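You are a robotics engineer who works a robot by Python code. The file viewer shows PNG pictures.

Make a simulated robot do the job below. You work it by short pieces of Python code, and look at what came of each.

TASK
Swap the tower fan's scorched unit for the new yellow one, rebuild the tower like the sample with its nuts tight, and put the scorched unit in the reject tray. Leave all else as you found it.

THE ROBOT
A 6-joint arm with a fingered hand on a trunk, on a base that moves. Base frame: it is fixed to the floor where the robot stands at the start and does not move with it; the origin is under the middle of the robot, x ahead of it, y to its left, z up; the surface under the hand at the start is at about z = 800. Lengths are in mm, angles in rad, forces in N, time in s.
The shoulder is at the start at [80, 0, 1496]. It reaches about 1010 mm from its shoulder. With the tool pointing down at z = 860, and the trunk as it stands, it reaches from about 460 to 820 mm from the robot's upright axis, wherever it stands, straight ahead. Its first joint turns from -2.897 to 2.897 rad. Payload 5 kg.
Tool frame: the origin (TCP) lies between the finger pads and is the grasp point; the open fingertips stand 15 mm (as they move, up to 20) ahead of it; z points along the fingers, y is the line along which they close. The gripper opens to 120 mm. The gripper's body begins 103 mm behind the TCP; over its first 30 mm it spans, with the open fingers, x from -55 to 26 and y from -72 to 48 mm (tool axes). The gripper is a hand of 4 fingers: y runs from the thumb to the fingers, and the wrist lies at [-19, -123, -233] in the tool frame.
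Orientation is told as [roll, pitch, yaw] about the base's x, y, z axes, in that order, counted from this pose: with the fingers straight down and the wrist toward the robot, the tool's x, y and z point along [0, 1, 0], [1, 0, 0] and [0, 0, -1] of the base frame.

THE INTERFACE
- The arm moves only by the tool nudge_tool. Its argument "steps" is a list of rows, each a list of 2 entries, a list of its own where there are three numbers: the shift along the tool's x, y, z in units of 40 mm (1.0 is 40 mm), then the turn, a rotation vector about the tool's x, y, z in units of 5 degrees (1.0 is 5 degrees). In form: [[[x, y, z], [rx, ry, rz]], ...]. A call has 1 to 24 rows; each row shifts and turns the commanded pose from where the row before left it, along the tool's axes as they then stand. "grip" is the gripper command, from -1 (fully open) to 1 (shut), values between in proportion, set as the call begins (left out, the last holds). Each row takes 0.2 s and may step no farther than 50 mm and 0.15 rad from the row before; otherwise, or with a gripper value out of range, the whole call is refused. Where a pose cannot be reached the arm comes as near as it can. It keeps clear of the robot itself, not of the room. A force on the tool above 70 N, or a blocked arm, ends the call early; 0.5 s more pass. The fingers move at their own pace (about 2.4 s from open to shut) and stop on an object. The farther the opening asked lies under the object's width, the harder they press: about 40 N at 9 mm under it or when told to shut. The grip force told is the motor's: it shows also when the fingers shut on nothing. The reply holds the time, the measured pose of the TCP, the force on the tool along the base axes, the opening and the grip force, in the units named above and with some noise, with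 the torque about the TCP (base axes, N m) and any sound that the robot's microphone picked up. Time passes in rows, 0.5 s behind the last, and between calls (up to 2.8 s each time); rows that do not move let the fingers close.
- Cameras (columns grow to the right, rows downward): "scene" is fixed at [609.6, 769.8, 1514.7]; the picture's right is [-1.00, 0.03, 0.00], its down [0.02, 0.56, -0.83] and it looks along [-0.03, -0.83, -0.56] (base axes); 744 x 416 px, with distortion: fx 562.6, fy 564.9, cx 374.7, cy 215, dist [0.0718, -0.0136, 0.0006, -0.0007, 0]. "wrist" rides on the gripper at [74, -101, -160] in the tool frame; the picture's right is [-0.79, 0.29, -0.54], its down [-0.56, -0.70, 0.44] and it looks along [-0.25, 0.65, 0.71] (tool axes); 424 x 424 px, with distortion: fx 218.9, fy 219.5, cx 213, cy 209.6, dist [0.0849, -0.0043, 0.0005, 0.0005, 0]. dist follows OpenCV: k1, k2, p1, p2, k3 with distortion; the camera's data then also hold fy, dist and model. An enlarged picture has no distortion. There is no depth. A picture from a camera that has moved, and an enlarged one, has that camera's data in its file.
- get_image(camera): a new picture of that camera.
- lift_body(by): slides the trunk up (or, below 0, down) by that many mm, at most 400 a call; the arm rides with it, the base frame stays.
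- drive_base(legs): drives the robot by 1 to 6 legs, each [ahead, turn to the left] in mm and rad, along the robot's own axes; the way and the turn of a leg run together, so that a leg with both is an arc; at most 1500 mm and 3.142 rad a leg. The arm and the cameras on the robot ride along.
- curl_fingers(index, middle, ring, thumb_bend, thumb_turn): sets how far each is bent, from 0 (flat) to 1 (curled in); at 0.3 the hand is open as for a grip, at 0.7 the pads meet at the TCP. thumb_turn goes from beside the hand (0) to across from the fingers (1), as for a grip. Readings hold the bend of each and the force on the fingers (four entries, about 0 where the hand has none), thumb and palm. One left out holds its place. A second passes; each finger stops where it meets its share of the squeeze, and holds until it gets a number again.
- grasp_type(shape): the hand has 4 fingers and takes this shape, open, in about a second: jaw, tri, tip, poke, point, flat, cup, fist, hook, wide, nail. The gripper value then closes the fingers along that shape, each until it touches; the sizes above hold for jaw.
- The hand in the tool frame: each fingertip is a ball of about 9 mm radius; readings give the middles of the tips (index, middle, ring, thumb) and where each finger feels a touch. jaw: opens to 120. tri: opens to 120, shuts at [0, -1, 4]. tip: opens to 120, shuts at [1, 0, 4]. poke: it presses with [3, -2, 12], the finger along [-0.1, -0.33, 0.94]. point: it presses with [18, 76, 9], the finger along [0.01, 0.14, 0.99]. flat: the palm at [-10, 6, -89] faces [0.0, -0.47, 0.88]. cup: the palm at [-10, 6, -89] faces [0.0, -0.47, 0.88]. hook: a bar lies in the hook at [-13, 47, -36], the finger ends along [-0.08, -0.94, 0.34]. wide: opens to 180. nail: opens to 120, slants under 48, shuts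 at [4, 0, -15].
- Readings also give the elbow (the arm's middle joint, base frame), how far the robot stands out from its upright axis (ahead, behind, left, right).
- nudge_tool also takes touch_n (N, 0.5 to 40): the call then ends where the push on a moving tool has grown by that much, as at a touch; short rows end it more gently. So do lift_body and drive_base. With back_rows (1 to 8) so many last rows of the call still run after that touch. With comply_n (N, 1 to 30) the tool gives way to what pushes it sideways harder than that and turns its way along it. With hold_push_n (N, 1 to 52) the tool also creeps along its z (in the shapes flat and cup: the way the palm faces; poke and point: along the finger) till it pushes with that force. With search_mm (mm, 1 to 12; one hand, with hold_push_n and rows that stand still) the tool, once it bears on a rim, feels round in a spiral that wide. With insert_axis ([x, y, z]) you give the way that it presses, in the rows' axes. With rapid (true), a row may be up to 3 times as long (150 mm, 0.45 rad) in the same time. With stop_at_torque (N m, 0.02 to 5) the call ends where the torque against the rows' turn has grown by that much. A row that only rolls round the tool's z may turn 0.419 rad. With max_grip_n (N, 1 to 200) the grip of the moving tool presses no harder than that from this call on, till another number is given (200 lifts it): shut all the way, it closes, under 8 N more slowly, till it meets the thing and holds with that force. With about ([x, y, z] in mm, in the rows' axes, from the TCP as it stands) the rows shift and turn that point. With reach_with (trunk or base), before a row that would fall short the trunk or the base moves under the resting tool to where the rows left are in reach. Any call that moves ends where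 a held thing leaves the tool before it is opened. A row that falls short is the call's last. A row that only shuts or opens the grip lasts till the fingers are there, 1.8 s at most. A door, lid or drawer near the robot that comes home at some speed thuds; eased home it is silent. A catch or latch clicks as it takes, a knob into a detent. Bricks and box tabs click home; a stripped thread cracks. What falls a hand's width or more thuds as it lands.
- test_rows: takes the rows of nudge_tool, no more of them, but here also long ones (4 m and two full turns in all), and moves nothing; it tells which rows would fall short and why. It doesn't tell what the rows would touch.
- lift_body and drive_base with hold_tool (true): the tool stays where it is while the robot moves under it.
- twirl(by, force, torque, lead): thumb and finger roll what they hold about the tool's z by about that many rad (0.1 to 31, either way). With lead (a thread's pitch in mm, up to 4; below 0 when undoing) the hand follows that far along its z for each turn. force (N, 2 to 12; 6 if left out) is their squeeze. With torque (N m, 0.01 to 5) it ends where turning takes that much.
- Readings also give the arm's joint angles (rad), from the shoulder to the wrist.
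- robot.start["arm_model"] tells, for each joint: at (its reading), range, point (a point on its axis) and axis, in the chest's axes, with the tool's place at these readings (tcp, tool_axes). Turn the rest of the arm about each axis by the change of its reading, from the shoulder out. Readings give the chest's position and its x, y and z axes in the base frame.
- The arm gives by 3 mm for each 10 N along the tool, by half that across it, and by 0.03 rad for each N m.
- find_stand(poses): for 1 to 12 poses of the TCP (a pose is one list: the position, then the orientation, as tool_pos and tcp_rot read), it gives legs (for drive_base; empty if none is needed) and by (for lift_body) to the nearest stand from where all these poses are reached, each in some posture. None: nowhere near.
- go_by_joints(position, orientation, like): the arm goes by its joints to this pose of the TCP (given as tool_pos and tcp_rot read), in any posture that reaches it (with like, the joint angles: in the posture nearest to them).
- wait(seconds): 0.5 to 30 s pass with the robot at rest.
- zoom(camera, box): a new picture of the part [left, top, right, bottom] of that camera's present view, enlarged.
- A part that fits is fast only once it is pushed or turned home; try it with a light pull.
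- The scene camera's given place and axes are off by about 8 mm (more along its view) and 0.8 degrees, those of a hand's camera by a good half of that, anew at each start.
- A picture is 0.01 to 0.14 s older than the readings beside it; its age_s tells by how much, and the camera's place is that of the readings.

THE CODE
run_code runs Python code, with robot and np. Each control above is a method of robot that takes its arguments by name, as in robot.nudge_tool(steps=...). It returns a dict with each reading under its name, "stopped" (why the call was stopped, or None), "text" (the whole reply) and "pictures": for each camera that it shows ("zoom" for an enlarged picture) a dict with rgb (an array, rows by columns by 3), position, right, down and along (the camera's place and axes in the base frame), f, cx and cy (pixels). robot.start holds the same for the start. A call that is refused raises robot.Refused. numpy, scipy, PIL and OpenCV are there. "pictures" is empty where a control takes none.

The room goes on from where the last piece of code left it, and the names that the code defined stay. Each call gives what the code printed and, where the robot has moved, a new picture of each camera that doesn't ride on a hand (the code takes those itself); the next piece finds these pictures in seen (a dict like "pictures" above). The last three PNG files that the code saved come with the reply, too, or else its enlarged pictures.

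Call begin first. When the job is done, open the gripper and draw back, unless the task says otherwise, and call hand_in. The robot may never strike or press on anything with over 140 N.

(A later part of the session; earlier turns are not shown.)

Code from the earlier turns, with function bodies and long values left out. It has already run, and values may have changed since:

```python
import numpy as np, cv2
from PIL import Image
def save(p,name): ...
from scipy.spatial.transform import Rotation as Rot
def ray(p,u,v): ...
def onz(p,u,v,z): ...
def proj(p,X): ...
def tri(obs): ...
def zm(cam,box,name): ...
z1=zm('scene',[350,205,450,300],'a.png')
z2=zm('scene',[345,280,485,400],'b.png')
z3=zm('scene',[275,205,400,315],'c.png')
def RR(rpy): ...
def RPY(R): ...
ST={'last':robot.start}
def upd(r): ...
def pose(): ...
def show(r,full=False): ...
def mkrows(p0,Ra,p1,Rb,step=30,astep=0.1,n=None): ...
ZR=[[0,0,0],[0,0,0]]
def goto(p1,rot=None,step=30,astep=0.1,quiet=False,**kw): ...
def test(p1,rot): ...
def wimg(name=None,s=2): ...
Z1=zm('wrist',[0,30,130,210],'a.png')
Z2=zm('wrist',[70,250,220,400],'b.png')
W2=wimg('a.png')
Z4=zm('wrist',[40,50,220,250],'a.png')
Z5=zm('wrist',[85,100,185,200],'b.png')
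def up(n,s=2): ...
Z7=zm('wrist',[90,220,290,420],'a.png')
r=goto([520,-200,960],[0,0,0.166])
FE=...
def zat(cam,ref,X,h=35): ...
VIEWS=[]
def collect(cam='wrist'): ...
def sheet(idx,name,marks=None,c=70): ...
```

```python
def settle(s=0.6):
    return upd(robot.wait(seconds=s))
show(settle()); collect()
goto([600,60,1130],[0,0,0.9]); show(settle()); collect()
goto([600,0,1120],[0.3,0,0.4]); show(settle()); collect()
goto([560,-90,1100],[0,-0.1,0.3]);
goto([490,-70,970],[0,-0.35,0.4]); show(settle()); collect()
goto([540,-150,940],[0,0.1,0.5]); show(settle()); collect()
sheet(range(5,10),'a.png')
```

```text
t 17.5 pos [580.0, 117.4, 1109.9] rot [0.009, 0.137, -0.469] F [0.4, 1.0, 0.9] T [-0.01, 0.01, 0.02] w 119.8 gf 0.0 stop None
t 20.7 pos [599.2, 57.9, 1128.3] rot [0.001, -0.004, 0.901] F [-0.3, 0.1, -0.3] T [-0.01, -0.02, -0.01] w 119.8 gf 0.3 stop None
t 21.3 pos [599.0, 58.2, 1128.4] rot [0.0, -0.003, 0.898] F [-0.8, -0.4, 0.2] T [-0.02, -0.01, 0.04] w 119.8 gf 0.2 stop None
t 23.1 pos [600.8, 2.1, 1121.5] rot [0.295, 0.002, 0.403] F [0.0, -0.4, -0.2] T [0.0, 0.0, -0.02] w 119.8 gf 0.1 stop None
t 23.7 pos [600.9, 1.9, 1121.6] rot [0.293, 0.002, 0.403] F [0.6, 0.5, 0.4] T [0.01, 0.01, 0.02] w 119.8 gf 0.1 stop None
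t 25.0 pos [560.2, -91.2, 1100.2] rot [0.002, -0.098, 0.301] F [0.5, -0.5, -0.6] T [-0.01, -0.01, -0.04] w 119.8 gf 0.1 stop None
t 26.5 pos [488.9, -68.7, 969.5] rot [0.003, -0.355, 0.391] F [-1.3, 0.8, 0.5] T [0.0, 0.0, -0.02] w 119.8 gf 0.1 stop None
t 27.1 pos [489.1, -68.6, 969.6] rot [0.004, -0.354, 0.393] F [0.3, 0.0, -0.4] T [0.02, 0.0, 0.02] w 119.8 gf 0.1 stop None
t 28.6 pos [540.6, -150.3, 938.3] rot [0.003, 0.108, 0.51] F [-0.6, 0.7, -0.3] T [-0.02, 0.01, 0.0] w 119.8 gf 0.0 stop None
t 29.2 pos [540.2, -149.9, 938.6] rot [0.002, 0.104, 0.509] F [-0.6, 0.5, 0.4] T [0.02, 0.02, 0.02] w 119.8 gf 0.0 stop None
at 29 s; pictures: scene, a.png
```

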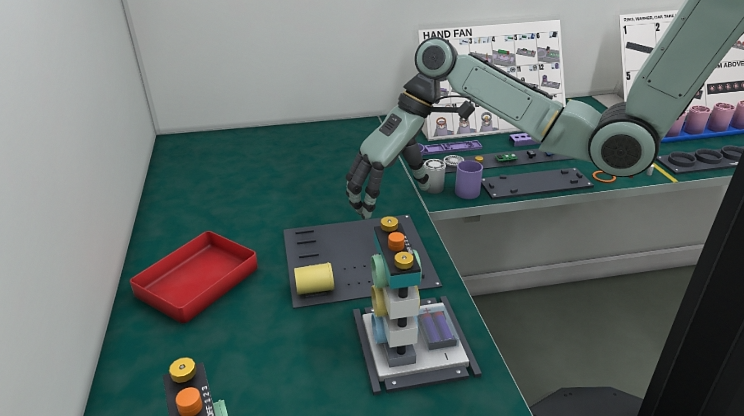

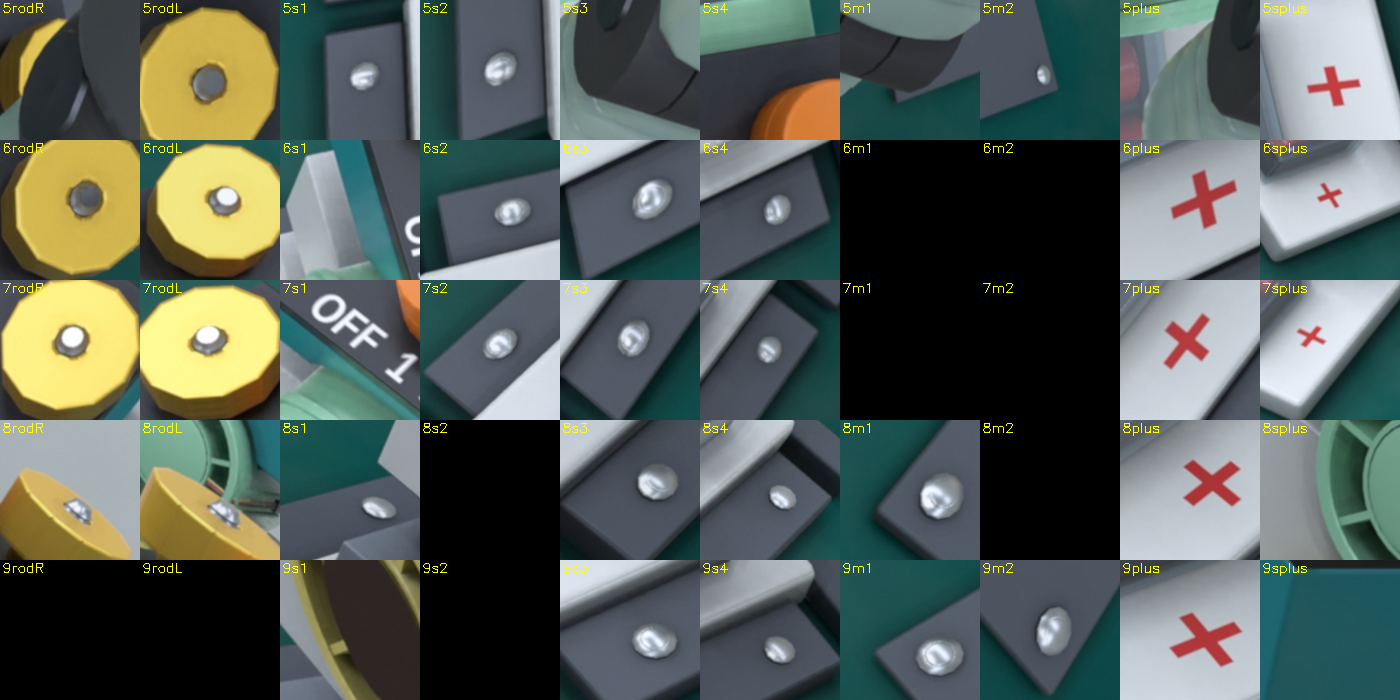

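```python
from scipy.optimize import least_squares
keys=list(FE)
picks={0:dict(rodR=(71,65),rodL=(215,69),s1=(350,69),s2=(489,71),s3=(628.5,71),m1=(909,70),m2=(1048.5,70),plus=(1193,69)),
1:dict(s4=(788,231),m1=(954,236)),
2:dict(rodR=(82,354),rodL=(222,349),s3=(642,348),s4=(775,356),m1=(926,359),plus=(1196,347),splus=(1326,328)),
3:dict(rodR=(84,492),rodL=(222,490),s1=(369,501),s3=(641,488),m1=(926,495),plus=(1197,493),splus=(1329,488)),
5:dict(rodL=(210,81),s1=(364.5,76),s2=(501,69),splus=(1333,86)),
6:dict(rodR=(88,197),rodL=(227,197),s2=(512,211),s3=(652,199),s4=(777,210),plus=(1204,199),splus=(1329,195)),
7:dict(rodR=(72,336),rodL=(207,335),s2=(500,344),s3=(633.5,338),s4=(769.5,349),plus=(1186.5,341),splus=(1311.5,336)),
8:dict(rodR=(82,506),rodL=(228,508),s1=(378.5,508),s3=(657,482),s4=(782.5,497),m1=(941.5,496),plus=(1212,483)),
9:dict(s3=(654.5,641),s4=(780,649.5),m1=(939.5,657),m2=(1054,631),plus=(1206,640))}
OBS=[]
for i,d in picks.items():
    for k,(x,y) in d.items():
        z=VIEWS[i][1][k]; u,v=proj(z,FE[k])
        OBS.append((VIEWS[i][0],z,k,u+(x-140*keys.index(k))-69.5,v+(y-140*(i%5))-69.5,i))
def corr(p,d):
    q=dict(p); C=np.array([p['right'],p['down'],p['along']]).T
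    U,_,Vt=np.linalg.svd(C); C=U@Vt
    q['position']=np.array(p['position'])+C@d[:3]
    C2=C@Rot.from_rotvec(d[3:6]).as_matrix()
    q['right'],q['down'],q['along']=C2.T
    return q
def res(x):
    out=[]
    for cam,z,k,u,v,i in OBS:
        q=corr(z,x[:6] if cam=='wrist' else x[6:12]); X=x[12+3*keys.index(k):15+3*keys.index(k)]
        out+=list((proj(q,X)-[u,v])/1.5)
    out+=list(x[:3]/4)+list(x[3:6]/0.008)+list(x[6:9]/8)+list(x[9:12]/0.014)
    return np.array(out)
x0=np.r_[np.zeros(12),np.concatenate([FE[k] for k in keys])]
sol=least_squares(res,x0,x_scale='jac',loss='soft_l1')
x=sol.x; print(x[:12].round(4)); sd=np.sqrt(np.diag(np.linalg.inv(sol.jac.T@sol.jac))); print(sd[:12].round(4))
for j,k in enumerate(keys): print(k,x[12+3*j:15+3*j].round(1),sd[12+3*j:15+3*j].round(1))
rr=res(x)[:-12].reshape(-1,2)*1.5
print(np.sqrt((rr**2).mean()))
for o,e in zip(OBS,rr): print(o[5],o[2],e.round(1),end='; ')
```

```text
[-2.38170e+00 -4.94510e+00 -1.17688e+01  1.60000e-03  8.80000e-03
 -9.00000e-04 -1.84400e+00 -3.89500e-01  1.03870e+00  3.20000e-03
  3.90000e-03  4.10000e-03]
[8.1610e-01 6.5360e-01 6.1290e-01 1.4000e-03 1.7000e-03 1.0000e-03
 1.6040e+00 2.7225e+00 3.0067e+00 2.9000e-03 1.7000e-03 2.7000e-03]
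rodR [ 560.4   53.9 1027.8] [0.4 0.4 0.7]
rodL [ 545.6  144.6 1027.9] [0.4 0.4 0.7]
s1 [559.1 181.6 810.9] [0.4 0.4 0.7]
s2 [455.6 165.2 812.6] [0.4 0.4 0.9]
s3 [482.6   3.6 812.4] [0.4 0.3 0.6]
s4 [586.4  21.3 811.5] [0.5 0.4 0.9]
m1 [459.4 -51.9 807.7] [0.4 0.4 0.7]
m2 [ 497.9 -280.9  809.3] [0.7 1.2 2.1]
plus [489.9  33.  818.8] [0.4 0.3 0.6]
splus [742.2 294.2 819. ] [0.7 0.7 1.6]
2.111088195443838
0 rodR [0.3 0.2]; 0 rodL [-0.1 -0. ]; 0 s1 [-0.8  0.1]; 0 s2 [ 0.4 -0.6]; 0 s3 [-0.1  0.2]; 0 m1 [-0.1 -0.5]; 0 m2 [-0. -0.]; 0 plus [0.5 0.7]; 1 s4 [ 1.  -0.3]; 1 m1 [-0.6  0.2]; 2 rodR [1. 3.]; 2 rodL [1.6 3.1]; 2 s3 [1.9 1.9]; 2 s4 [0.5 1.8]; 2 m1 [1.  3.5]; 2 plus [2.1 3. ]; 2 splus [0.4 0.6]; 3 rodR [-6.  -2.4]; 3 rodL [-3.8 -4.6]; 3 s1 [-0.3 -0.6]; 3 s3 [-2.5 -3.6]; 3 m1 [-3.3 -4.1]; 3 plus [-2.2 -4. ]; 3 splus [-0.9 -4. ]; 5 rodL [0.6 2.8]; 5 s1 [2.9 0.2]; 5 s2 [-1.1 -0.1]; 5 splus [0.7 0.2]; 6 rodR [ 0.3 -0. ]; 6 rodL [ 1.1 -0.2]; 6 s2 [-0.2 -0.4]; 6 s3 [-1.1  0.2]; 6 s4 [-0.2 -1. ]; 6 plus [-0.8  1.1]; 6 splus [ 0.2 -0.3]; 7 rodR [0.4 7.2]; 7 rodL [3.4 5. ]; 7 s2 [1.4 0.6]; 7 s3 [0.7 0.7]; 7 s4 [-0.2  1.1]; 7 plus [1.7 1.4]; 7 splus [-0.3  0.9]; 8 rodR [ 0.2 -5. ]; 8 rodL [-0.9 -9. ]; 8 s1 [-1.4 -0.2]; 8 s3 [ 0.2 -2.1]; 8 s4 [-1.2 -2.6]; 8 m1 [ 0.5 -1.1]; 8 plus [-0.1 -2.4]; 9 s3 [-0.7  0.4]; 9 s4 [-0.   0.4]; 9 m1 [-0.5  1.2]; 9 m2 [-0.  0.]; 9 plus [-0.3 -0.5];
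at 29 s; pictures: none, as the robot has not moved
```

```python
def fit(focal=False):
    vids=sorted(set(o[5] for o in OBS if o[0]=='wrist'))
    nF=len(keys)
    def res(x):
        out=[]
        for cam,z,k,u,v,i in OBS:
            d=x[:6] if cam=='wrist' else x[6:12]
            if cam=='wrist': j=vids.index(i); d=d+x[14+3*nF+6*j:20+3*nF+6*j]
            q=corr(z,d); X=x[14+3*keys.index(k):17+3*keys.index(k)]
            if focal: q['f']=q['f']*(1+x[12 if cam=='wrist' else 13])
            out+=list((proj(q,X)-[u,v])/0.8)
        out+=list(x[:3]/[4,4,7])+list(x[3:6]/0.008)+list(x[6:9]/[8,8,12])+list(x[9:12]/0.014)+list(x[12:14]/0.02)
        out+=list((x[14+3*nF:].reshape(-1,6)/[.3,.3,.3,.001,.001,.001]).ravel())
        return np.array(out)
    x0=np.r_[np.zeros(14),np.concatenate([FE[k] for k in keys]),np.zeros(6*len(vids))]
    sol=least_squares(res,x0,x_scale='jac',loss='soft_l1'); x=sol.x
    sd=np.sqrt(np.diag(np.linalg.inv(sol.jac.T@sol.jac)))
    print('cost',sol.cost); print(x[:14].round(4).tolist()); print(sd[:14].round(4).tolist())
    for j,k in enumerate(keys): print(k,x[14+3*j:17+3*j].round(1),sd[14+3*j:17+3*j].round(1))
    print(x[14+3*nF:].reshape(-1,6).round(4))
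    return x
np.set_printoptions(suppress=True,linewidth=160)
xa=fit(); xb=fit(True)
```

```text
cost 23.240364782916586
[0.2297, -4.5753, -12.9955, 0.0039, 0.0058, 0.0003, -1.5166, -4.4185, -2.0811, 0.0009, 0.0029, 0.0026, 0.0, -0.0]
[0.9159, 0.7054, 1.1449, 0.0013, 0.0016, 0.0012, 1.4616, 2.1014, 2.4306, 0.002, 0.0016, 0.0018, 0.02, 0.02]
rodR [ 561.    53.1 1029.8] [0.5 0.5 1.3]
rodL [ 545.8  143.9 1029.9] [0.5 0.5 1.3]
s1 [559.1 182.6 813.4] [0.6 0.7 1.5]
s2 [455.5 164.9 813.9] [0.7 0.7 1.5]
s3 [482.9   3.3 813.8] [0.6 0.6 1.4]
s4 [586.4  20.8 813.9] [0.6 0.6 1.5]
m1 [459.8 -52.3 809. ] [0.6 0.6 1.4]
m2 [ 498.7 -282.1  810. ] [0.9 1.1 2. ]
plus [490.1  32.8 820.3] [0.6 0.6 1.4]
splus [743.1 295.1 819.3] [0.9 0.9 1.8]
[[ 0.0445 -0.07    0.0675 -0.0001  0.0005  0.0004]
 [ 0.156   0.2233  0.1746 -0.001   0.0007 -0.0012]
 [-0.6777 -0.7774 -0.0154  0.0005  0.0001  0.0003]
 [ 0.0359 -0.0309 -0.0271 -0.0003 -0.0007 -0.0001]
 [ 0.0368  0.0008 -0.1086 -0.0004  0.     -0.    ]
 [-0.1044  0.7788  0.3715  0.0002 -0.      0.0004]
 [ 0.1767 -0.2717 -0.3587  0.0028 -0.      0.0004]
 [-0.0329  0.1101 -0.0907 -0.0002 -0.0004 -0.0005]]
cost 22.68082973669449
[0.4072, -4.7389, -13.9535, 0.0032, 0.0049, 0.0004, -1.4938, -4.0829, 0.1096, 0.0012, 0.0029, 0.003, 0.0041, -0.0025]
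[0.9257, 0.7165, 1.4416, 0.0014, 0.0018, 0.0012, 1.5635, 2.1372, 8.5259, 0.0021, 0.0018, 0.0019, 0.0039, 0.0096]
rodR [ 561.    53.1 1029.8] [0.5 0.5 1.3]
rodL [ 545.8  143.9 1029.8] [0.5 0.5 1.3]
s1 [559.2 182.5 813.3] [0.6 0.7 1.5]
s2 [455.5 164.9 813.7] [0.7 0.7 1.5]
s3 [482.8   3.3 813.8] [0.6 0.6 1.4]
s4 [586.5  20.9 813.6] [0.6 0.6 1.5]
m1 [459.8 -52.3 808.9] [0.6 0.6 1.4]
m2 [ 498.6 -281.9  810.1] [0.9 1.1 2. ]
plus [490.1  32.8 820.2] [0.6 0.6 1.4]
splus [743.3 295.  818.6] [0.9 0.9 1.9]
[[ 0.0569 -0.0756  0.0738  0.0001  0.0005  0.0003]
 [ 0.1684  0.2818  0.1591 -0.0009  0.0005 -0.0012]
 [-0.605  -0.7864 -0.037   0.0004 -0.      0.0004]
 [ 0.0431 -0.0397 -0.0334 -0.0003 -0.0006 -0.    ]
 [ 0.0174 -0.0026 -0.0703 -0.0005  0.0001 -0.    ]
 [-0.1014  0.7959  0.3654  0.0001  0.0001  0.0004]
 [ 0.1541 -0.2711 -0.3253  0.0028 -0.0001  0.0002]
 [-0.0329  0.0982 -0.1021 -0.0001 -0.0004 -0.0005]]
at 29 s; pictures: none, as the robot has not moved
```

```python
CAL={'wrist':xa[:6].copy(),'scene':xa[6:12].copy()}
for j,k in enumerate(keys): FE[k]=xa[14+3*j:17+3*j].copy()
def img(cam,name=None,s=2):
    p=corr(robot.get_image(camera=cam)['pictures'][cam],CAL[cam])
    if name: Image.fromarray(p['rgb']).resize((p['rgb'].shape[1]*s,p['rgb'].shape[0]*s),Image.BICUBIC).save(name)
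    return p
def look(cam,X,h=35,name=None,s=None):
    ref=img(cam); u,v=proj(ref,X); H,W=ref['rgb'].shape[:2]
    hh=h; hw=h*W/H
    l=min(max(0,u-hw),W-2*hw); t=min(max(0,v-hh),H-2*hh)
    p=corr(robot.zoom(camera=cam,box=[float(l),float(t),float(l+2*hw),float(t+2*hh)])['pictures']['zoom'],CAL[cam])
    if s is None: s=2 if cam=='wrist' else 1
    p=scale(p,s)
    if name: save(p,name)
    return p
def scale(p,s):
    if s==1: return p
    q=dict(p); q['rgb']=cv2.resize(p['rgb'],None,fx=s,fy=s,interpolation=cv2.INTER_CUBIC)
    q['f']=p['f']*s; q['cx']=(p['cx']+.5)*s-.5; q['cy']=(p['cy']+.5)*s-.5
    if 'fy' in p: q['fy']=p['fy']*s
    return q
YAW=0.166
U=np.array([np.cos(YAW),np.sin(YAW),0]); V=np.array([-np.sin(YAW),np.cos(YAW),0]); Zv=np.array([0,0,1.])
C0=(FE['rodR']+FE['rodL'])/2; C0[2]=0
def B(u,v,z): return C0+u*U+v*V+z*Zv
def toB(X): X=np.array(X,float)-C0; return np.array([X@U,X@V,X[2]])
for k in keys: print(k,toB(FE[k]).round(1))
goto([600,-100,1000],[0,0,YAW])
r=upd(robot.grasp_type(shape='tip')); print(r['text'])
r=upd(robot.nudge_tool(steps=[ZR]*3,grip=0.4)); print(r['text'])
a=look('scene',[590,-100,1040],70,'a.png'); b=img('wrist','b.png')
```

```text
rodR [   0.   -46.  1029.8]
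rodL [  -0.    46.  1029.9]
s1 [ 19.5  81.9 813.4]
s2 [-85.6  81.7 813.9]
s3 [-85.3 -82.3 813.8]
s4 [ 19.7 -82.1 813.9]
m1 [-117.2 -133.3  809. ]
m2 [-116.9 -366.3  810. ]
plus [-73.3 -54.3 820.3]
splus [219.5 162.6 819.3]
t 30.5 pos [600.3, -101.2, 1002.0] rot [-0.003, -0.002, 0.161] F [0.2, -0.5, 0.5] T [0.03, -0.03, 0.01] w 119.8 gf 0.1 stop None
time_s: 31.4
tool_pos: [600.1, -100.9, 1001.8]
tcp_rot: [-0.003, -0.002, 0.161]
ft_force: [-0.4, -1.0, 0.4]
wrist_torque: [0.04, 0.01, -0.02]
width: 113.0
finger_force: 0.0
shape: tip
bend: [0.31, 0.92, 0.92, 0.3, 0.97]
finger forces: [0.0, 0.0, 0.0, 0.0, 0.0, 0.0]
fingertips: [[1.5, 67.1, 3.4], [-11.3, -3.8, -54.0], [-33.0, -9.4, -60.7], [0.0, -69.9, 2.1]]
joint angles: [0.333, 0.176, 0.0, 1.904, 0.288, -1.496, -0.429]
elbow: [183.1, -36.6, 1100.0]
trunk travel left (down, up): [-775.0, 65.0]
robot x, y, heading: [-0.5, -1.1, -0.0]
stands out: [679.0, 296.0, 338.0, 338.0]
chest position: [0.1, 0.0, 1495.7]
chest axes: [[1.0, 0.0, 0.0], [0.0, 1.0, -0.0001], [0.0, 0.0001, 1.0]]
time_s: 33.8
tool_pos: [600.2, -101.0, 1001.8]
tcp_rot: [-0.003, -0.002, 0.161]
ft_force: [0.6, -0.3, -0.8]
mean force: [0.17, -0.07, 0.12]
wrist_torque: [0.03, 0.0, 0.02]
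width: 35.5
finger_force: 0.1
shape: tip
bend: [0.58, 0.93, 0.95, 0.58, 1.0]
finger forces: [0.1, 0.0, 0.1, 0.0, 0.0, 0.0]
fingertips: [[0.6, 25.8, 5.7], [-11.1, -3.4, -54.8], [-32.5, -8.2, -65.0], [-0.4, -28.5, 3.6]]
joint angles: [0.333, 0.176, 0.0, 1.904, 0.288, -1.496, -0.431]
elbow: [183.1, -36.6, 1100.0]
joints allow a turn about the tool's z of: [1.745, -1.222]
trunk travel left (down, up): [-775.0, 65.0]
robot x, y, heading: [-0.5, -1.1, -0.0]
stands out: [656.0, 296.0, 338.0, 338.0]
chest position: [0.1, -0.2, 1495.7]
chest axes: [[1.0, 0.0, -0.0001], [0.0, 1.0, 0.0], [0.0001, 0.0, 1.0]]
at 34 s; pictures: scene, a.png, b.png
```

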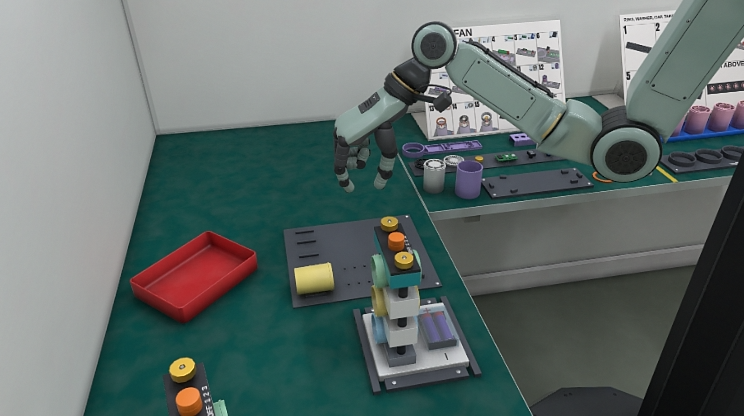

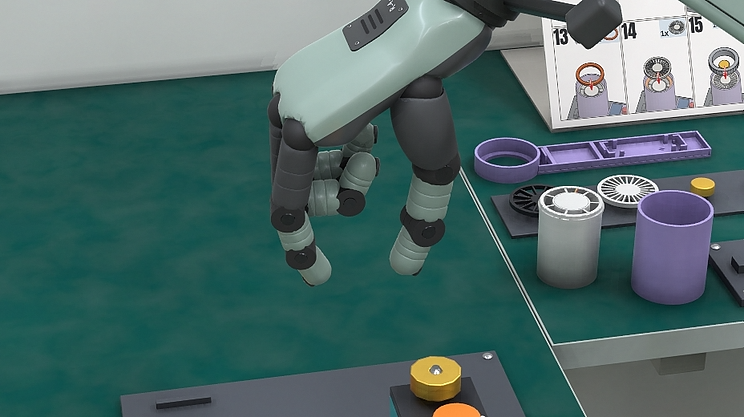

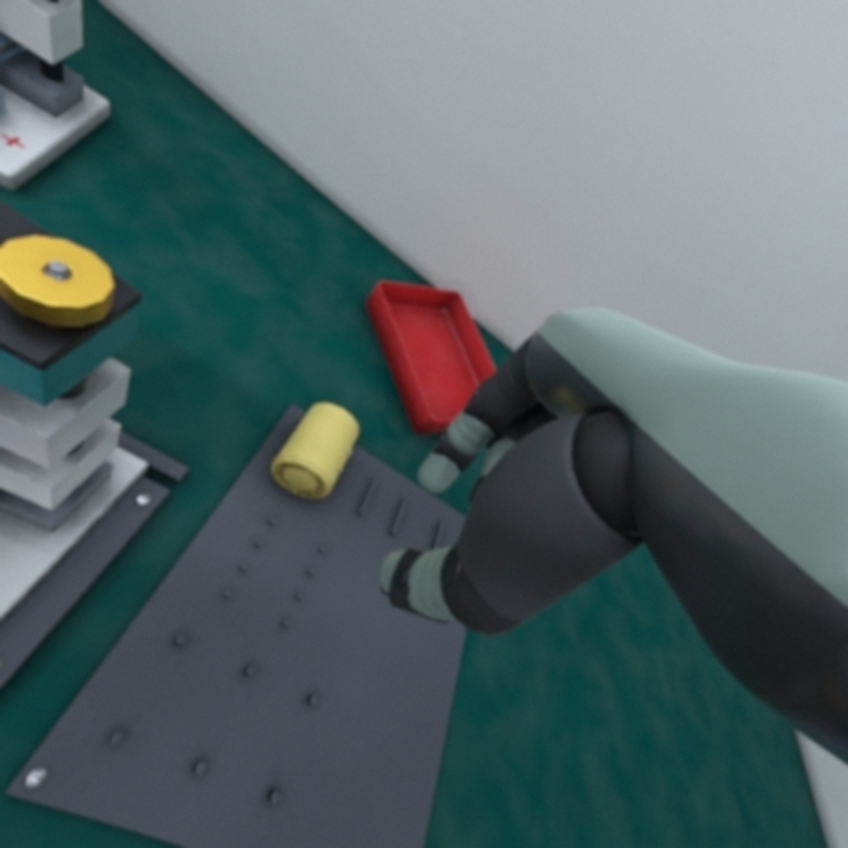

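```python
def tips(r=None):
    r=r or ST['last']; p=np.array(r['tool_pos']); R=RR(r['tcp_rot']); return [p+R@np.array(t) for t in r['fingertips']]
def ball(im,p,X,rad=9,col=(255,0,255)):
    u,v=proj(p,X); d=(X-p['position'])@p['along']; cv2.circle(im,(int(round(u*8)),int(round(v*8))),int(round(8*p['f']*rad/d)),col,1,cv2.LINE_AA,3)
def poly(im,p,P,col=(255,0,255),closed=True):
    pts=np.array([proj(p,X) for X in P]); cv2.polylines(im,[np.round(pts*8).astype(np.int32)],closed,col,1,cv2.LINE_AA,3)
def circ(c,r,a=U,b=V,n=36): return [c+r*(np.cos(t)*a+np.sin(t)*b) for t in np.linspace(0,2*np.pi,n,endpoint=False)]
def sv(im,name): Image.fromarray(im).save(name)
T=tips()
a=look('scene',pose()[0],35); b=look('wrist',pose()[0],55)
for p,n in((a,'a.png'),(b,'b.png')):
    im=p['rgb'].copy()
    for i in(0,3): ball(im,p,T[i])
    sv(im,n)
cZ4=scale(corr(Z4,CAL['wrist']),2); cZ5=scale(corr(Z5,CAL['wrist']),2); cz1=corr(z1,CAL['scene']); cz2=corr(z2,CAL['scene']); cz3=corr(z3,CAL['scene'])
def t2(*o):
    X,e=tri(o); return toB(X).round(1),e
def onu(p,x,y,u):
    o,d=ray(p,x,y); t=(u-toB(o)[0])/(d@U); return toB(o+t*d).round(1)
def onv(p,x,y,v):
    o,d=ray(p,x,y); t=(v-toB(o)[1])/(d@V); return toB(o+t*d).round(1)
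def onzB(p,x,y,z): return toB(onz(p,x,y,z)).round(1)
print('top plate FL top',t2((cz1,464,281),(cZ4,352,63)))
print('top plate BR top',t2((cz1,257,95),(cZ4,718,348)))
print('top plate FR top',t2((cz1,376,81),(cZ4,678,345)))
print('teal FL bottom',t2((cz1,460,349),(cZ4,306,158)))
print('up saddle FL bottom',t2((cz2,385,123),(cZ4,214,331)))
print('up saddle FL top',t2((cz2,388,65),(cZ4,261,239)))
print('low saddle FL top',t2((cz2,381,169),(cZ4,178,401)))
print('low saddle FL bot',t2((cz2,379,220),(cZ4,137,484)))
```

```text
top plate FL top (array([ -22.6,   57.5, 1011.7]), [array([1.4, 1.6]), array([2.8, 0.2])])
top plate BR top (array([  22. ,  -56.4, 1012.4]), [array([1.1, 2.8]), array([ 3.3, -0.8])])
top plate FR top (array([ -21.7,  -56.6, 1012.3]), [array([1.1, 2.6]), array([ 3.6, -0.7])])
teal FL bottom (array([-22.5,  57.4, 983.2]), [array([0.9, 0.9]), array([1.7, 0.2])])
up saddle FL bottom (array([-22.9,  58.2, 924.2]), [array([0.9, 0.8]), array([1.9, 0.2])])
up saddle FL top (array([-23. ,  57.7, 956.5]), [array([1.3, 1.2]), array([2.8, 0.3])])
low saddle FL top (array([-22.2,  58.8, 897.5]), [array([1.1, 0.9]), array([2.3, 0.2])])
low saddle FL bot (array([-23.1,  57.9, 864.9]), [array([1.3, 1. ]), array([2.6, 0.1])])
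at 34 s; pictures: a.png, b.png
```

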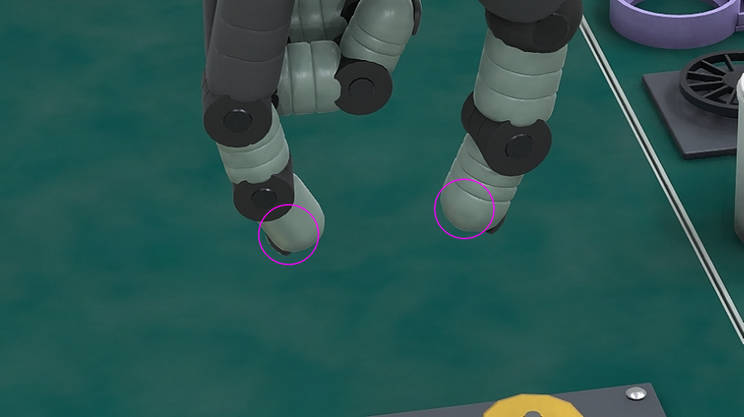

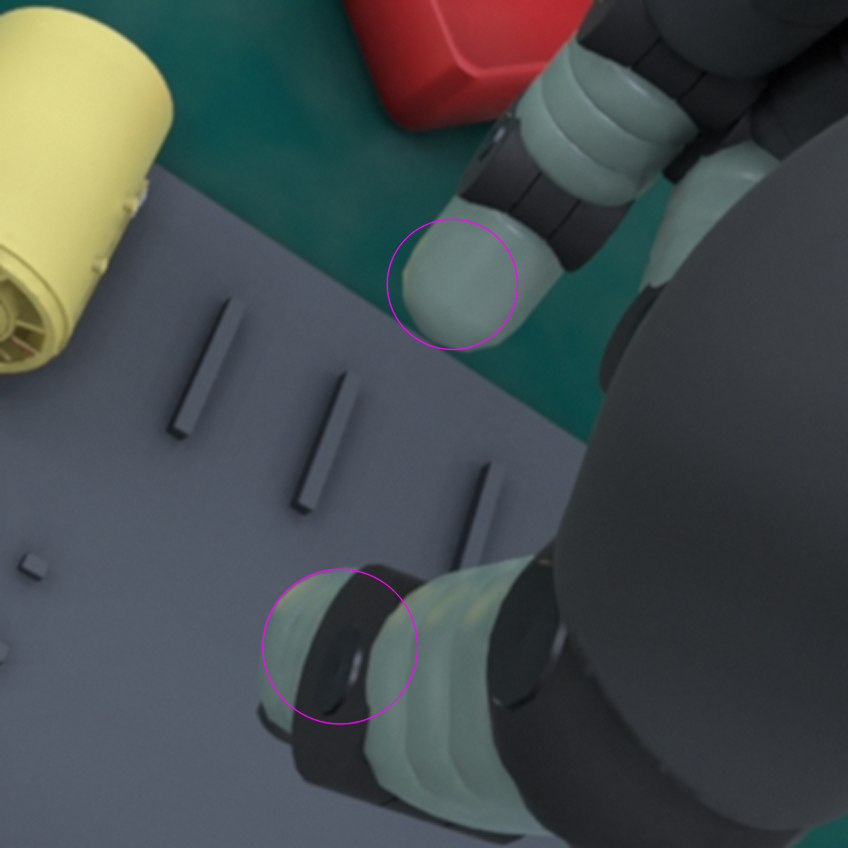

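```python
a=look('wrist',B(0,-46,1020),45,'a.png')
b=look('wrist',B(-50,-200,805),75,'b.png')
c=look('scene',B(-20,-230,805),50,'c.png')
```

```text
at 34 s; pictures: a.png, b.png, c.png
```

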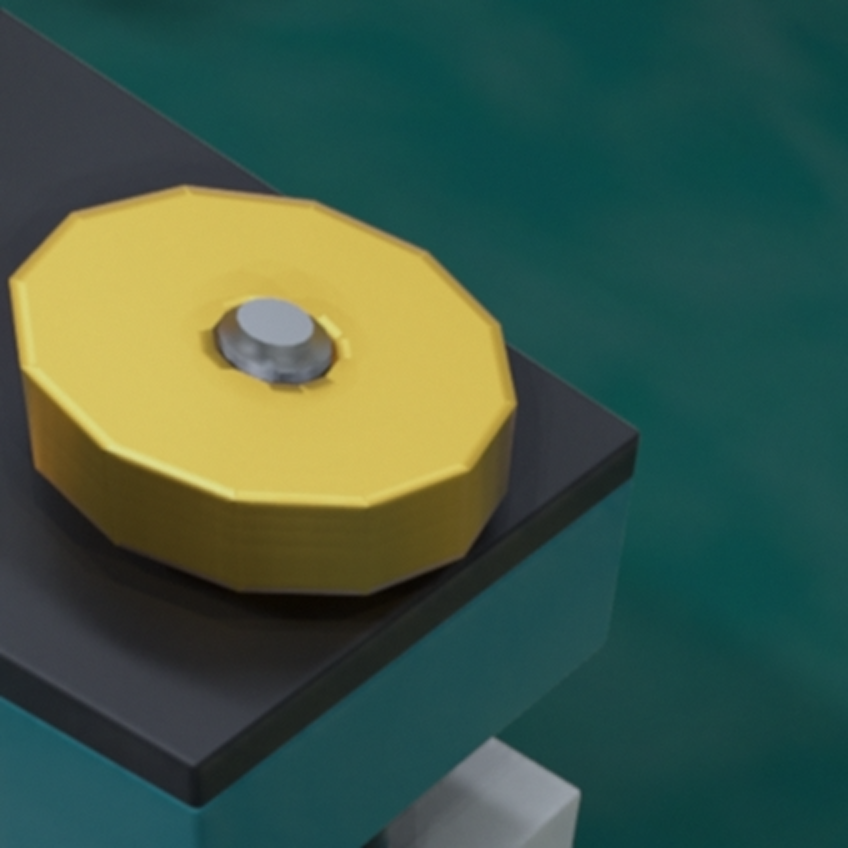

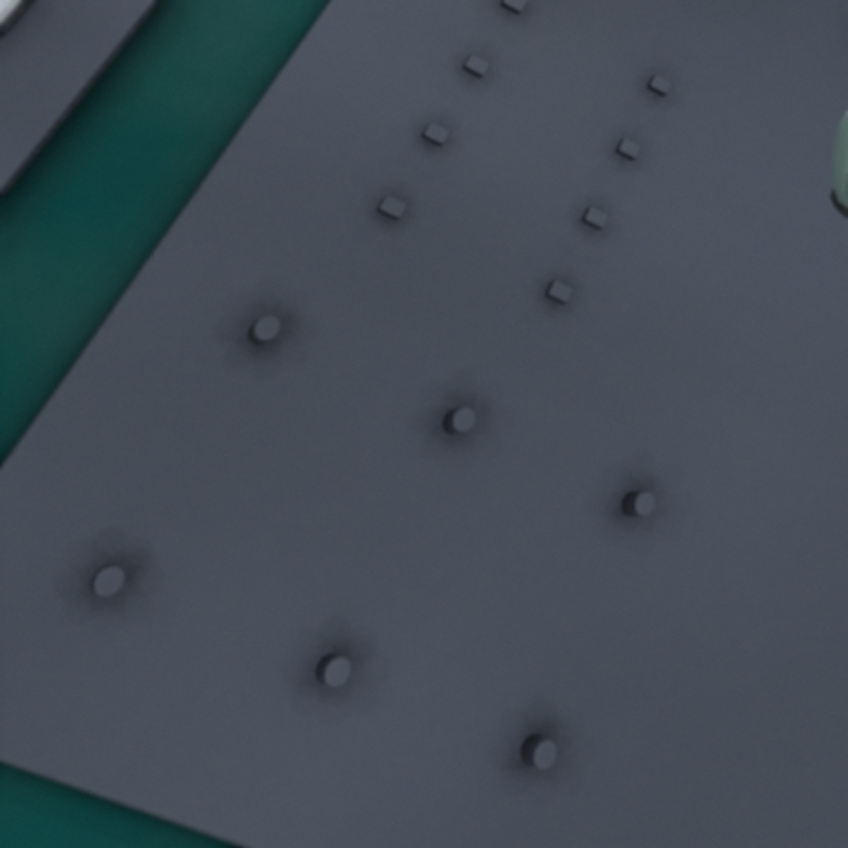

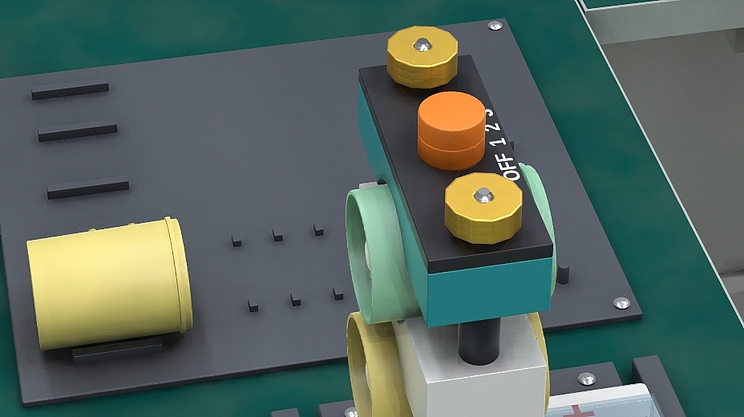

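```python
cZ7=scale(corr(Z7,CAL['wrist']),2)
print('rod tip',onzB(a,276,320,1029.8))
pts=[(185,186),(316,201),(428,251),(500,322),(516,404),(469,472),(367,505),(236,502),(109,452),(26,367),(11,280),(71,212)]
for z in(1026.5,1027,1027.5,1028):
    P=np.array([onzB(a,*q,z) for q in pts]); c_=P.mean(0); print(z,c_.round(1),np.linalg.norm(P-c_,axis=1).mean())
P=np.array([onzB(a,*q,1027.3) for q in pts])
print('nut bottom',onu(a,240,591,P[7][0]),P[7])
print('rod dia',onzB(a,217,330,1027.3),onzB(a,335,355,1027.3))
print('plate corners',onzB(a,195,768,1012),onzB(a,638,434,1012))
print('pins',t2((b,109,580),(cZ7,209,454)),t2((b,266,328),(cZ7,284,339)),t2((b,545,753),(cZ7,478,672)))
for q in[(109,580),(337,671),(545,753),(266,328),(463,419),(645,503)]: print(onzB(b,*q,818))
print('pin dia',np.linalg.norm(onzB(b,94,580,818)-onzB(b,125,580,818)))
print('pegs',t2((b,477,65),(c,295,296)),t2((b,661,83),(c,236,238)))
for q in[(392,206),(437,132),(477,65),(560,291),(596,216),(629,148),(661,83)]: print(onzB(b,*q,811))
print('mat corners',onzB(c,641,314,807),onzB(c,508,17,807),onzB(c,22,404,807))
print('rails',[onzB(c,*q,811) for q in[(32,90),(108,86),(38,131),(117,126),(47,189),(129,183),(73,352),(162,342)]])
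```

```text
rod tip [   1.3  -45.1 1029.8]
1026.5 [   1.8  -44.7 1026.5] 13.75150298896782
1027 [   1.5  -45.  1027. ] 13.69960409357325
1027.5 [   1.2  -45.3 1027.5] 13.649892310012085
1028 [   0.8  -45.5 1028. ] 13.599091224287589
nut bottom [ -10.6  -52.1 1017.4] [ -10.6  -52.1 1027.3]
rod dia [  -0.3  -42.4 1027.3] [   3.2  -47.7 1027.3]
plate corners [ -20.7  -57.1 1012. ] [  23.  -57. 1012.]
pins (array([ -94.5, -155. ,  813.4]), [array([-0.7, -0.3]), array([0.4, 0.3])]) (array([ -44.1, -154.8,  812.8]), [array([-1.4, -0.7]), array([0.8, 0.7])]) (array([ -94.3, -255.6,  813.7]), [array([-2.5, -1.9]), array([2.1, 1.5])])
[ -94.5 -154.8  818. ]
[ -94.6 -204.7  818. ]
[ -94.4 -254.8  818. ]
[ -44.9 -154.7  818. ]
[ -44.7 -204.6  818. ]
[ -44.5 -254.8  818. ]
pin dia 5.502726596879035
pegs (array([  30. , -165.7,  811.9]), [array([-0.5,  0.3]), array([-0.3, -0.1])]) (array([  50.1, -213.4,  812. ]), [array([-1.5,  1. ]), array([-0.9, -0.5])])
[  -9.5 -165.7  811. ]
[  10.7 -165.9  811. ]
[  30.4 -165.9  811. ]
[  -9.5 -213.9  811. ]
[  10.7 -213.8  811. ]
[  30.6 -213.8  811. ]
[  51.  -213.9  811. ]
mat corners [-124.7 -126.4  807. ] [-127.3 -377.4  807. ] [ 159.3 -124.4  807. ]
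rails [array([ 134.2, -355.9,  811. ]), array([  95. , -351.4,  811. ]), array([ 134.4, -319.3,  811. ]), array([  94.6, -315.4,  811. ]), array([ 134.4, -270.5,  811. ]), array([  94.4, -267.1,  811. ]), array([ 134.1, -149.2,  811. ]), array([  94.1, -147.7,  811. ])]
at 34 s; pictures: none, as the robot has not moved
```

```python
ROT=[0,0,YAW]
def fine(p1,rot=None,tol=0.35,n=3,quiet=False,**kw):
    r=goto(p1,rot,quiet=True,**kw)
    if r['stopped']: show(r); return r
    for i in range(n):
        r=settle(0.5)
        p,R=pose(); Rb=R if rot is None else (RR(rot) if np.ndim(rot)==1 else rot)
        if np.linalg.norm(p-p1)<tol and np.linalg.norm(Rot.from_matrix(R.T@Rb).as_rotvec())<0.004: break
        r=goto(p1,rot,quiet=True)
    if not quiet: sb(r)
    return r
def sb(r):
    F=np.array(r.get('mean force',r['ft_force']));T=np.array(r['wrist_torque'])
    print('t',r['time_s'],'B',toB(r['tool_pos']).round(1),'rot',r['tcp_rot'],'F',np.array([F@U,F@V,F[2]]).round(1),'T',np.array([T@U,T@V,T[2]]).round(2),'w',r['width'],'gf',r['finger_force'],'stop',r['stopped'], [f'{k}:{r[k]}' for k in r if 'sound' in k or 'hear' in k])
def rel(d,step=5,n=None,still=0,quiet=False,**kw):
    p,R=pose(); D=d[0]*U+d[1]*V+d[2]*Zv
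    rows=mkrows(p,R,p+D,R,step,n=n)+[ZR]*still
    r=upd(robot.nudge_tool(steps=rows,**kw))
    if not quiet: sb(r)
    return r
def grip(w,n=2,**kw):
    r=upd(robot.nudge_tool(steps=[ZR]*n,grip=float(np.clip(1-w/60,-1,1)),**kw)); sb(r); return r
grip(3)
fine(B(30,-300,900),ROT)
fine(B(30,-300,830),ROT)
r=rel([0,0,-20],step=1,touch_n=2.5); print(r['text'])
print([toB(t).round(1) for t in tips()])
r=settle(); sb(r); print([toB(t).round(1) for t in tips()])
a=look('scene',pose()[0],35,'a.png')
rel([0,0,30],step=10)
```

```text
t 35.7 B [  13.2 -204.5 1001.8] rot [-0.003, -0.002, 0.161] F [-0.2  0.  -0.1] T [-0.03 -0.    0.  ] w 2.6 gf 0.1 stop None []
t 40.2 B [  30.4 -298.2  899.6] rot [0.0, 0.0, 0.163] F [-0.1  0.5  0.4] T [-0.   -0.01  0.01] w 4.3 gf 0.1 stop None []
t 44.5 B [  29.7 -299.4  829.6] rot [-0.007, 0.005, 0.172] F [ 0.1  0.6 -0.6] T [-0.03  0.01  0.  ] w 4.3 gf 0.1 stop None []
t 47.6 B [  30.  -298.6  819.2] rot [-0.006, 0.004, 0.172] F [1.1 0.1 1.2] T [ 0.01  0.01 -0.04] w 4.3 gf 0.0 stop stopped in row 13: the force on the tool changed by as much as was asked; the commanded pose now lies on the row's line, as far along as the tool got []
time_s: 47.6
tool_pos: [632.3, -191.0, 819.2]
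tcp_rot: [-0.006, 0.004, 0.172]
ft_force: [1.1, 0.3, 1.2]
wrist_torque: [0.01, 0.01, -0.04]
width: 4.3
finger_force: 0.0
shape: tip
bend: [0.68, 0.93, 0.95, 0.69, 1.0]
finger forces: [1.0, 0.0, 0.0, 0.1, 0.0, 0.0]
fingertips: [[2.4, 10.2, 4.6], [-10.4, -4.1, -56.5], [-32.6, -7.9, -65.0], [0.2, -11.9, 2.8]]
touch: [[6.1, 13.5, 16.0], -, -, -]
joint angles: [0.487, 0.298, 0.0, 1.196, 0.445, -1.004, -0.806]
elbow: [216.4, -70.9, 1118.4]
joints allow a turn about the tool's z of: [2.269, -0.873]
trunk travel left (down, up): [-775.0, 65.0]
robot x, y, heading: [-0.5, -1.1, -0.0]
stands out: [687.0, 296.0, 338.0, 338.0]
chest position: [-0.1, -0.1, 1495.7]
chest axes: [[1.0, 0.0, 0.0001], [0.0, 1.0, 0.0], [-0.0001, 0.0, 1.0]]
stopped in row 13: the force on the tool changed by as much as was asked; the commanded pose now lies on the row's line, as far along as the tool got
[array([  40.1, -296.1,  814.5]), array([  26.2, -308.6,  875.8]), array([  22.5, -330.8,  884.4]), array([  18.1, -298.4,  816.4])]
t 48.2 B [  29.9 -298.8  819.6] rot [-0.006, 0.004, 0.172] F [-0.8 -0.2  1.4] T [ 0.03 -0.01  0.01] w 1.9 gf 0.1 stop None []
[array([  40.1, -296.3,  814.9]), array([  26.1, -308.8,  876.2]), array([  22.5, -331. ,  884.8]), array([  18. , -298.6,  816.8])]
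t 49.2 B [  31.2 -299.   850.5] rot [-0.007, 0.004, 0.171] F [-0.1 -0.3 -0.5] T [0.   0.01 0.  ] w 5.3 gf 0.1 stop None []
at 49 s; pictures: scene, a.png
```

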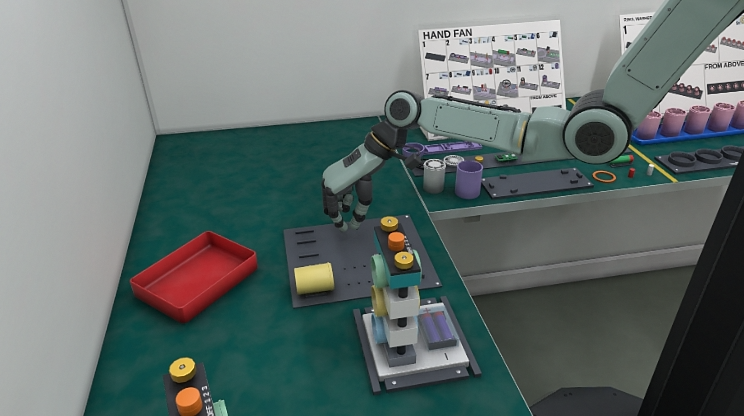

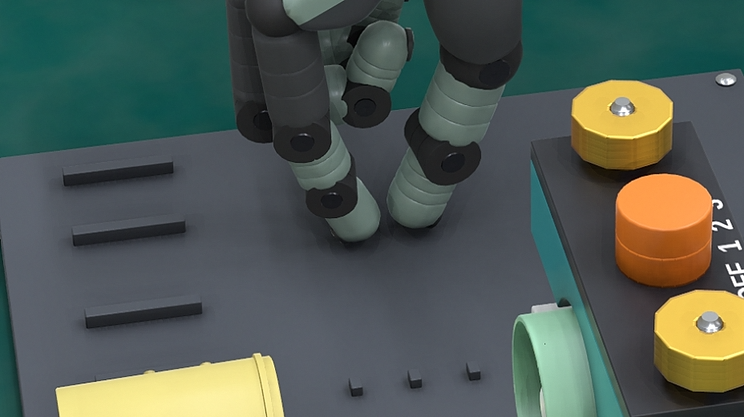

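```python
rel([0,0,60],step=20)
for d in [[0,.5,0]]*5+[[0,-.5,0]]*6+[[.5,0,0]]*4+[[-.5,0,0]]*5+[[0,0,-.5]]*4:
    r=rel(d,quiet=True); print(d,toB(r['tool_pos']).round(1),r['tcp_rot'],r['joint angles'],r['chest position'])
```

```text
t 50.3 B [  29.1 -300.1  908.9] rot [-0.007, 0.004, 0.171] F [-0.5  1.2 -0.8] T [ 0.01 -0.01 -0.02] w 5.3 gf 0.1 stop None []
[0, 0.5, 0] [  29.  -300.4  909.1] [-0.005, 0.004, 0.17] [0.489, 0.286, 0.0, 1.478, 0.393, -1.251, -0.688] [0.1, -0.2, 1495.7]
[0, 0.5, 0] [  30.1 -298.4  909.8] [-0.005, 0.004, 0.17] [0.487, 0.283, 0.0, 1.482, 0.393, -1.253, -0.688] [0.1, -0.2, 1495.7]
[0, 0.5, 0] [  30.4 -298.3  909.3] [-0.005, 0.004, 0.17] [0.485, 0.284, 0.0, 1.48, 0.391, -1.251, -0.684] [0.1, -0.2, 1495.7]
[0, 0.5, 0] [  30.4 -298.2  909.3] [-0.005, 0.004, 0.17] [0.485, 0.284, 0.0, 1.48, 0.391, -1.251, -0.684] [0.1, -0.2, 1495.7]
[0, 0.5, 0] [  28.5 -297.2  908.4] [-0.005, 0.004, 0.17] [0.483, 0.281, 0.0, 1.485, 0.391, -1.251, -0.684] [0.1, -0.2, 1495.7]
[0, -0.5, 0] [  28.5 -297.2  908.4] [-0.005, 0.004, 0.17] [0.483, 0.281, 0.0, 1.485, 0.391, -1.251, -0.684] [0.1, -0.2, 1495.7]
[0, -0.5, 0] [  30.4 -297.7  909.1] [-0.005, 0.004, 0.17] [0.485, 0.281, 0.0, 1.482, 0.391, -1.251, -0.686] [0.1, -0.2, 1495.7]
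[0, -0.5, 0] [  29.3 -300.2  909.6] [-0.005, 0.004, 0.17] [0.489, 0.283, 0.0, 1.48, 0.393, -1.251, -0.688] [0.1, -0.2, 1495.7]
[0, -0.5, 0] [  29.6 -298.8  910.7] [-0.005, 0.004, 0.17] [0.489, 0.284, 0.0, 1.482, 0.393, -1.253, -0.688] [0.1, -0.2, 1495.7]
[0, -0.5, 0] [  29.2 -299.6  908.9] [-0.005, 0.004, 0.17] [0.489, 0.284, 0.0, 1.478, 0.393, -1.25, -0.689] [0.1, -0.2, 1495.7]
[0, -0.5, 0] [  28.9 -299.3  908.7] [-0.005, 0.004, 0.17] [0.489, 0.283, 0.0, 1.482, 0.393, -1.251, -0.688] [-0.1, -0.2, 1495.7]
[0.5, 0, 0] [  29.2 -299.2  908.7] [-0.005, 0.004, 0.17] [0.489, 0.283, 0.0, 1.48, 0.393, -1.251, -0.688] [0.2, -0.2, 1495.7]
[0.5, 0, 0] [  30.2 -300.7  909.7] [-0.005, 0.004, 0.17] [0.487, 0.286, 0.0, 1.477, 0.393, -1.25, -0.688] [0.1, -0.2, 1495.7]
[0.5, 0, 0] [  30.2 -300.6  909.7] [-0.005, 0.004, 0.17] [0.487, 0.286, 0.0, 1.477, 0.393, -1.25, -0.688] [-0.0, -0.2, 1495.7]
[0.5, 0, 0] [  30.7 -300.9  910.2] [-0.005, 0.004, 0.17] [0.489, 0.288, 0.0, 1.473, 0.393, -1.25, -0.689] [0.1, -0.3, 1495.7]
[-0.5, 0, 0] [  30.7 -300.8  910.2] [-0.005, 0.004, 0.17] [0.489, 0.288, 0.0, 1.473, 0.393, -1.25, -0.689] [0.1, -0.2, 1495.7]
[-0.5, 0, 0] [  30.6 -300.8  910.2] [-0.005, 0.004, 0.17] [0.489, 0.288, 0.0, 1.473, 0.393, -1.25, -0.689] [0.1, -0.2, 1495.7]
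[-0.5, 0, 0] [  29.  -300.9  909.2] [-0.005, 0.004, 0.17] [0.489, 0.286, 0.0, 1.477, 0.393, -1.25, -0.689] [0.1, -0.2, 1495.7]
[-0.5, 0, 0] [  29.  -300.9  909.3] [-0.005, 0.004, 0.17] [0.489, 0.284, 0.0, 1.477, 0.393, -1.25, -0.689] [0.1, -0.2, 1495.7]
[-0.5, 0, 0] [  29.  -300.2  909. ] [-0.005, 0.004, 0.17] [0.49, 0.283, 0.0, 1.478, 0.394, -1.251, -0.689] [0.1, -0.2, 1495.7]
[0, 0, -0.5] [  29.  -300.2  909.1] [-0.005, 0.004, 0.17] [0.49, 0.283, 0.0, 1.478, 0.394, -1.251, -0.691] [0.1, -0.2, 1495.7]
[0, 0, -0.5] [  29.  -300.2  909.1] [-0.005, 0.004, 0.17] [0.49, 0.283, 0.0, 1.478, 0.394, -1.251, -0.689] [0.1, -0.2, 1495.7]
[0, 0, -0.5] [  30.  -299.7  908.9] [-0.005, 0.004, 0.17] [0.489, 0.284, 0.0, 1.478, 0.393, -1.25, -0.688] [0.1, -0.2, 1495.7]
[0, 0, -0.5] [  29.9 -299.2  907.2] [-0.005, 0.004, 0.172] [0.49, 0.284, 0.0, 1.473, 0.394, -1.246, -0.691] [0.1, -0.2, 1495.7]
at 60 s; pictures: scene
```

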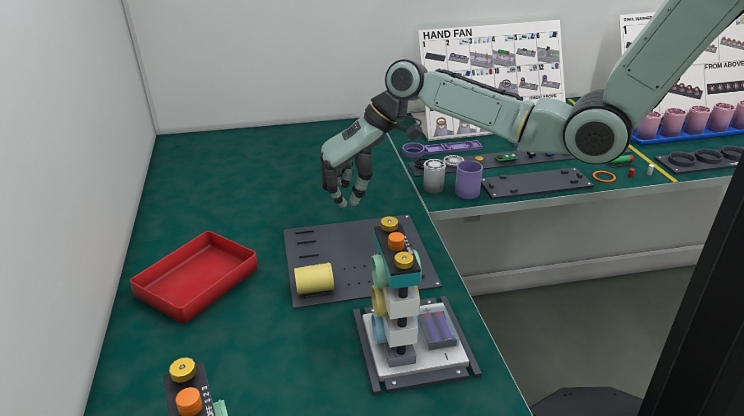

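```python
X=pose()[0]+np.array([0,0,10]); ref=img('scene'); u,v=proj(ref,X); box=[float(u-62),float(v-35),float(u+62),float(v+35)]
def g():
    p=robot.zoom(camera='scene',box=box)['pictures']['zoom']; return p,cv2.cvtColor(p['rgb'],cv2.COLOR_RGB2GRAY).astype(np.float32)
p0,g0=g(); k=((X-p0['position'])@p0['along'])/p0['f']
tpl=g0[90:200,280:460]
def tm(gi):
    m=cv2.matchTemplate(gi,tpl,cv2.TM_CCOEFF_NORMED); y,x=np.unravel_index(m.argmax(),m.shape)
    dx=(m[y,x-1]-m[y,x+1])/(2*(m[y,x-1]-2*m[y,x]+m[y,x+1])); dy=(m[y-1,x]-m[y+1,x])/(2*(m[y-1,x]-2*m[y,x]+m[y+1,x]))
    return np.array([x+dx-280,y+dy-90])*k
P0=pose()[0]; cum=np.zeros(3)
for d in [[.5,0,0]]*6+[[-.5,0,0]]*7+[[0,.5,0]]*5+[[0,-.5,0]]*5:
    r=rel(d,quiet=True); cum+=d[0]*U+d[1]*V; dp=np.array(r['tool_pos'])-P0
    print('cmd',np.array([cum@p0['right'],cum@p0['down']]).round(2),'seen',tm(g()[1]).round(2),'read',np.array([dp@p0['right'],dp@p0['down']]).round(2))
```

```text
cmd [-0.49  0.06] seen [-0.03 -0.13] read [-0.   -0.14]
cmd [-0.98  0.11] seen [-0.88  0.28] read [-0.22 -0.55]
cmd [-1.47  0.17] seen [-1.3   0.43] read [-0.32 -0.55]
cmd [-1.96  0.22] seen [-1.92  0.45] read [-0.35 -1.  ]
cmd [-2.45  0.28] seen [-2.34  0.45] read [-0.35 -1.08]
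cmd [-2.94  0.33] seen [-2.31  0.38] read [-0.35 -1.08]
cmd [-2.45  0.28] seen [-2.3  0.4] read [-0.35 -1.08]
cmd [-1.96  0.22] seen [-1.76  0.41] read [-0.47 -1.08]
cmd [-1.47  0.17] seen [-1.31  0.4 ] read [-0.48 -1.13]
cmd [-0.98  0.11] seen [-1.35  0.49] read [-0.37 -1.08]
cmd [-0.49  0.06] seen [-0.03 -0.11] read [ 0.77 -0.54]
cmd [ 0. -0.] seen [0.06 0.02] read [ 0.67 -0.46]
cmd [ 0.49 -0.06] seen [ 0.49 -0.02] read [ 1.25 -0.08]
cmd [0.59 0.22] seen [0.99 0.32] read [ 1.89 -0.65]
cmd [0.69 0.49] seen [1.06 0.63] read [ 1.89 -0.65]
cmd [0.79 0.76] seen [1.03 0.65] read [ 1.89 -0.65]
cmd [0.89 1.04] seen [0.95 1.05] read [1.05 0.37]
cmd [0.99 1.31] seen [0.97 1.23] read [1.06 0.43]
cmd [0.89 1.04] seen [0.99 1.25] read [1.06 0.43]
cmd [0.79 0.76] seen [1.   1.26] read [1.06 0.43]
cmd [0.69 0.49] seen [1.01 0.96] read [ 1.91 -0.12]
cmd [0.59 0.22] seen [0.95 0.73] read [ 1.91 -0.17]
cmd [ 0.49 -0.06] seen [0.98 0.47] read [1.19 0.14]
at 69 s; pictures: scene, 252_zoom.png, 254_zoom.png, 256_zoom.png
```

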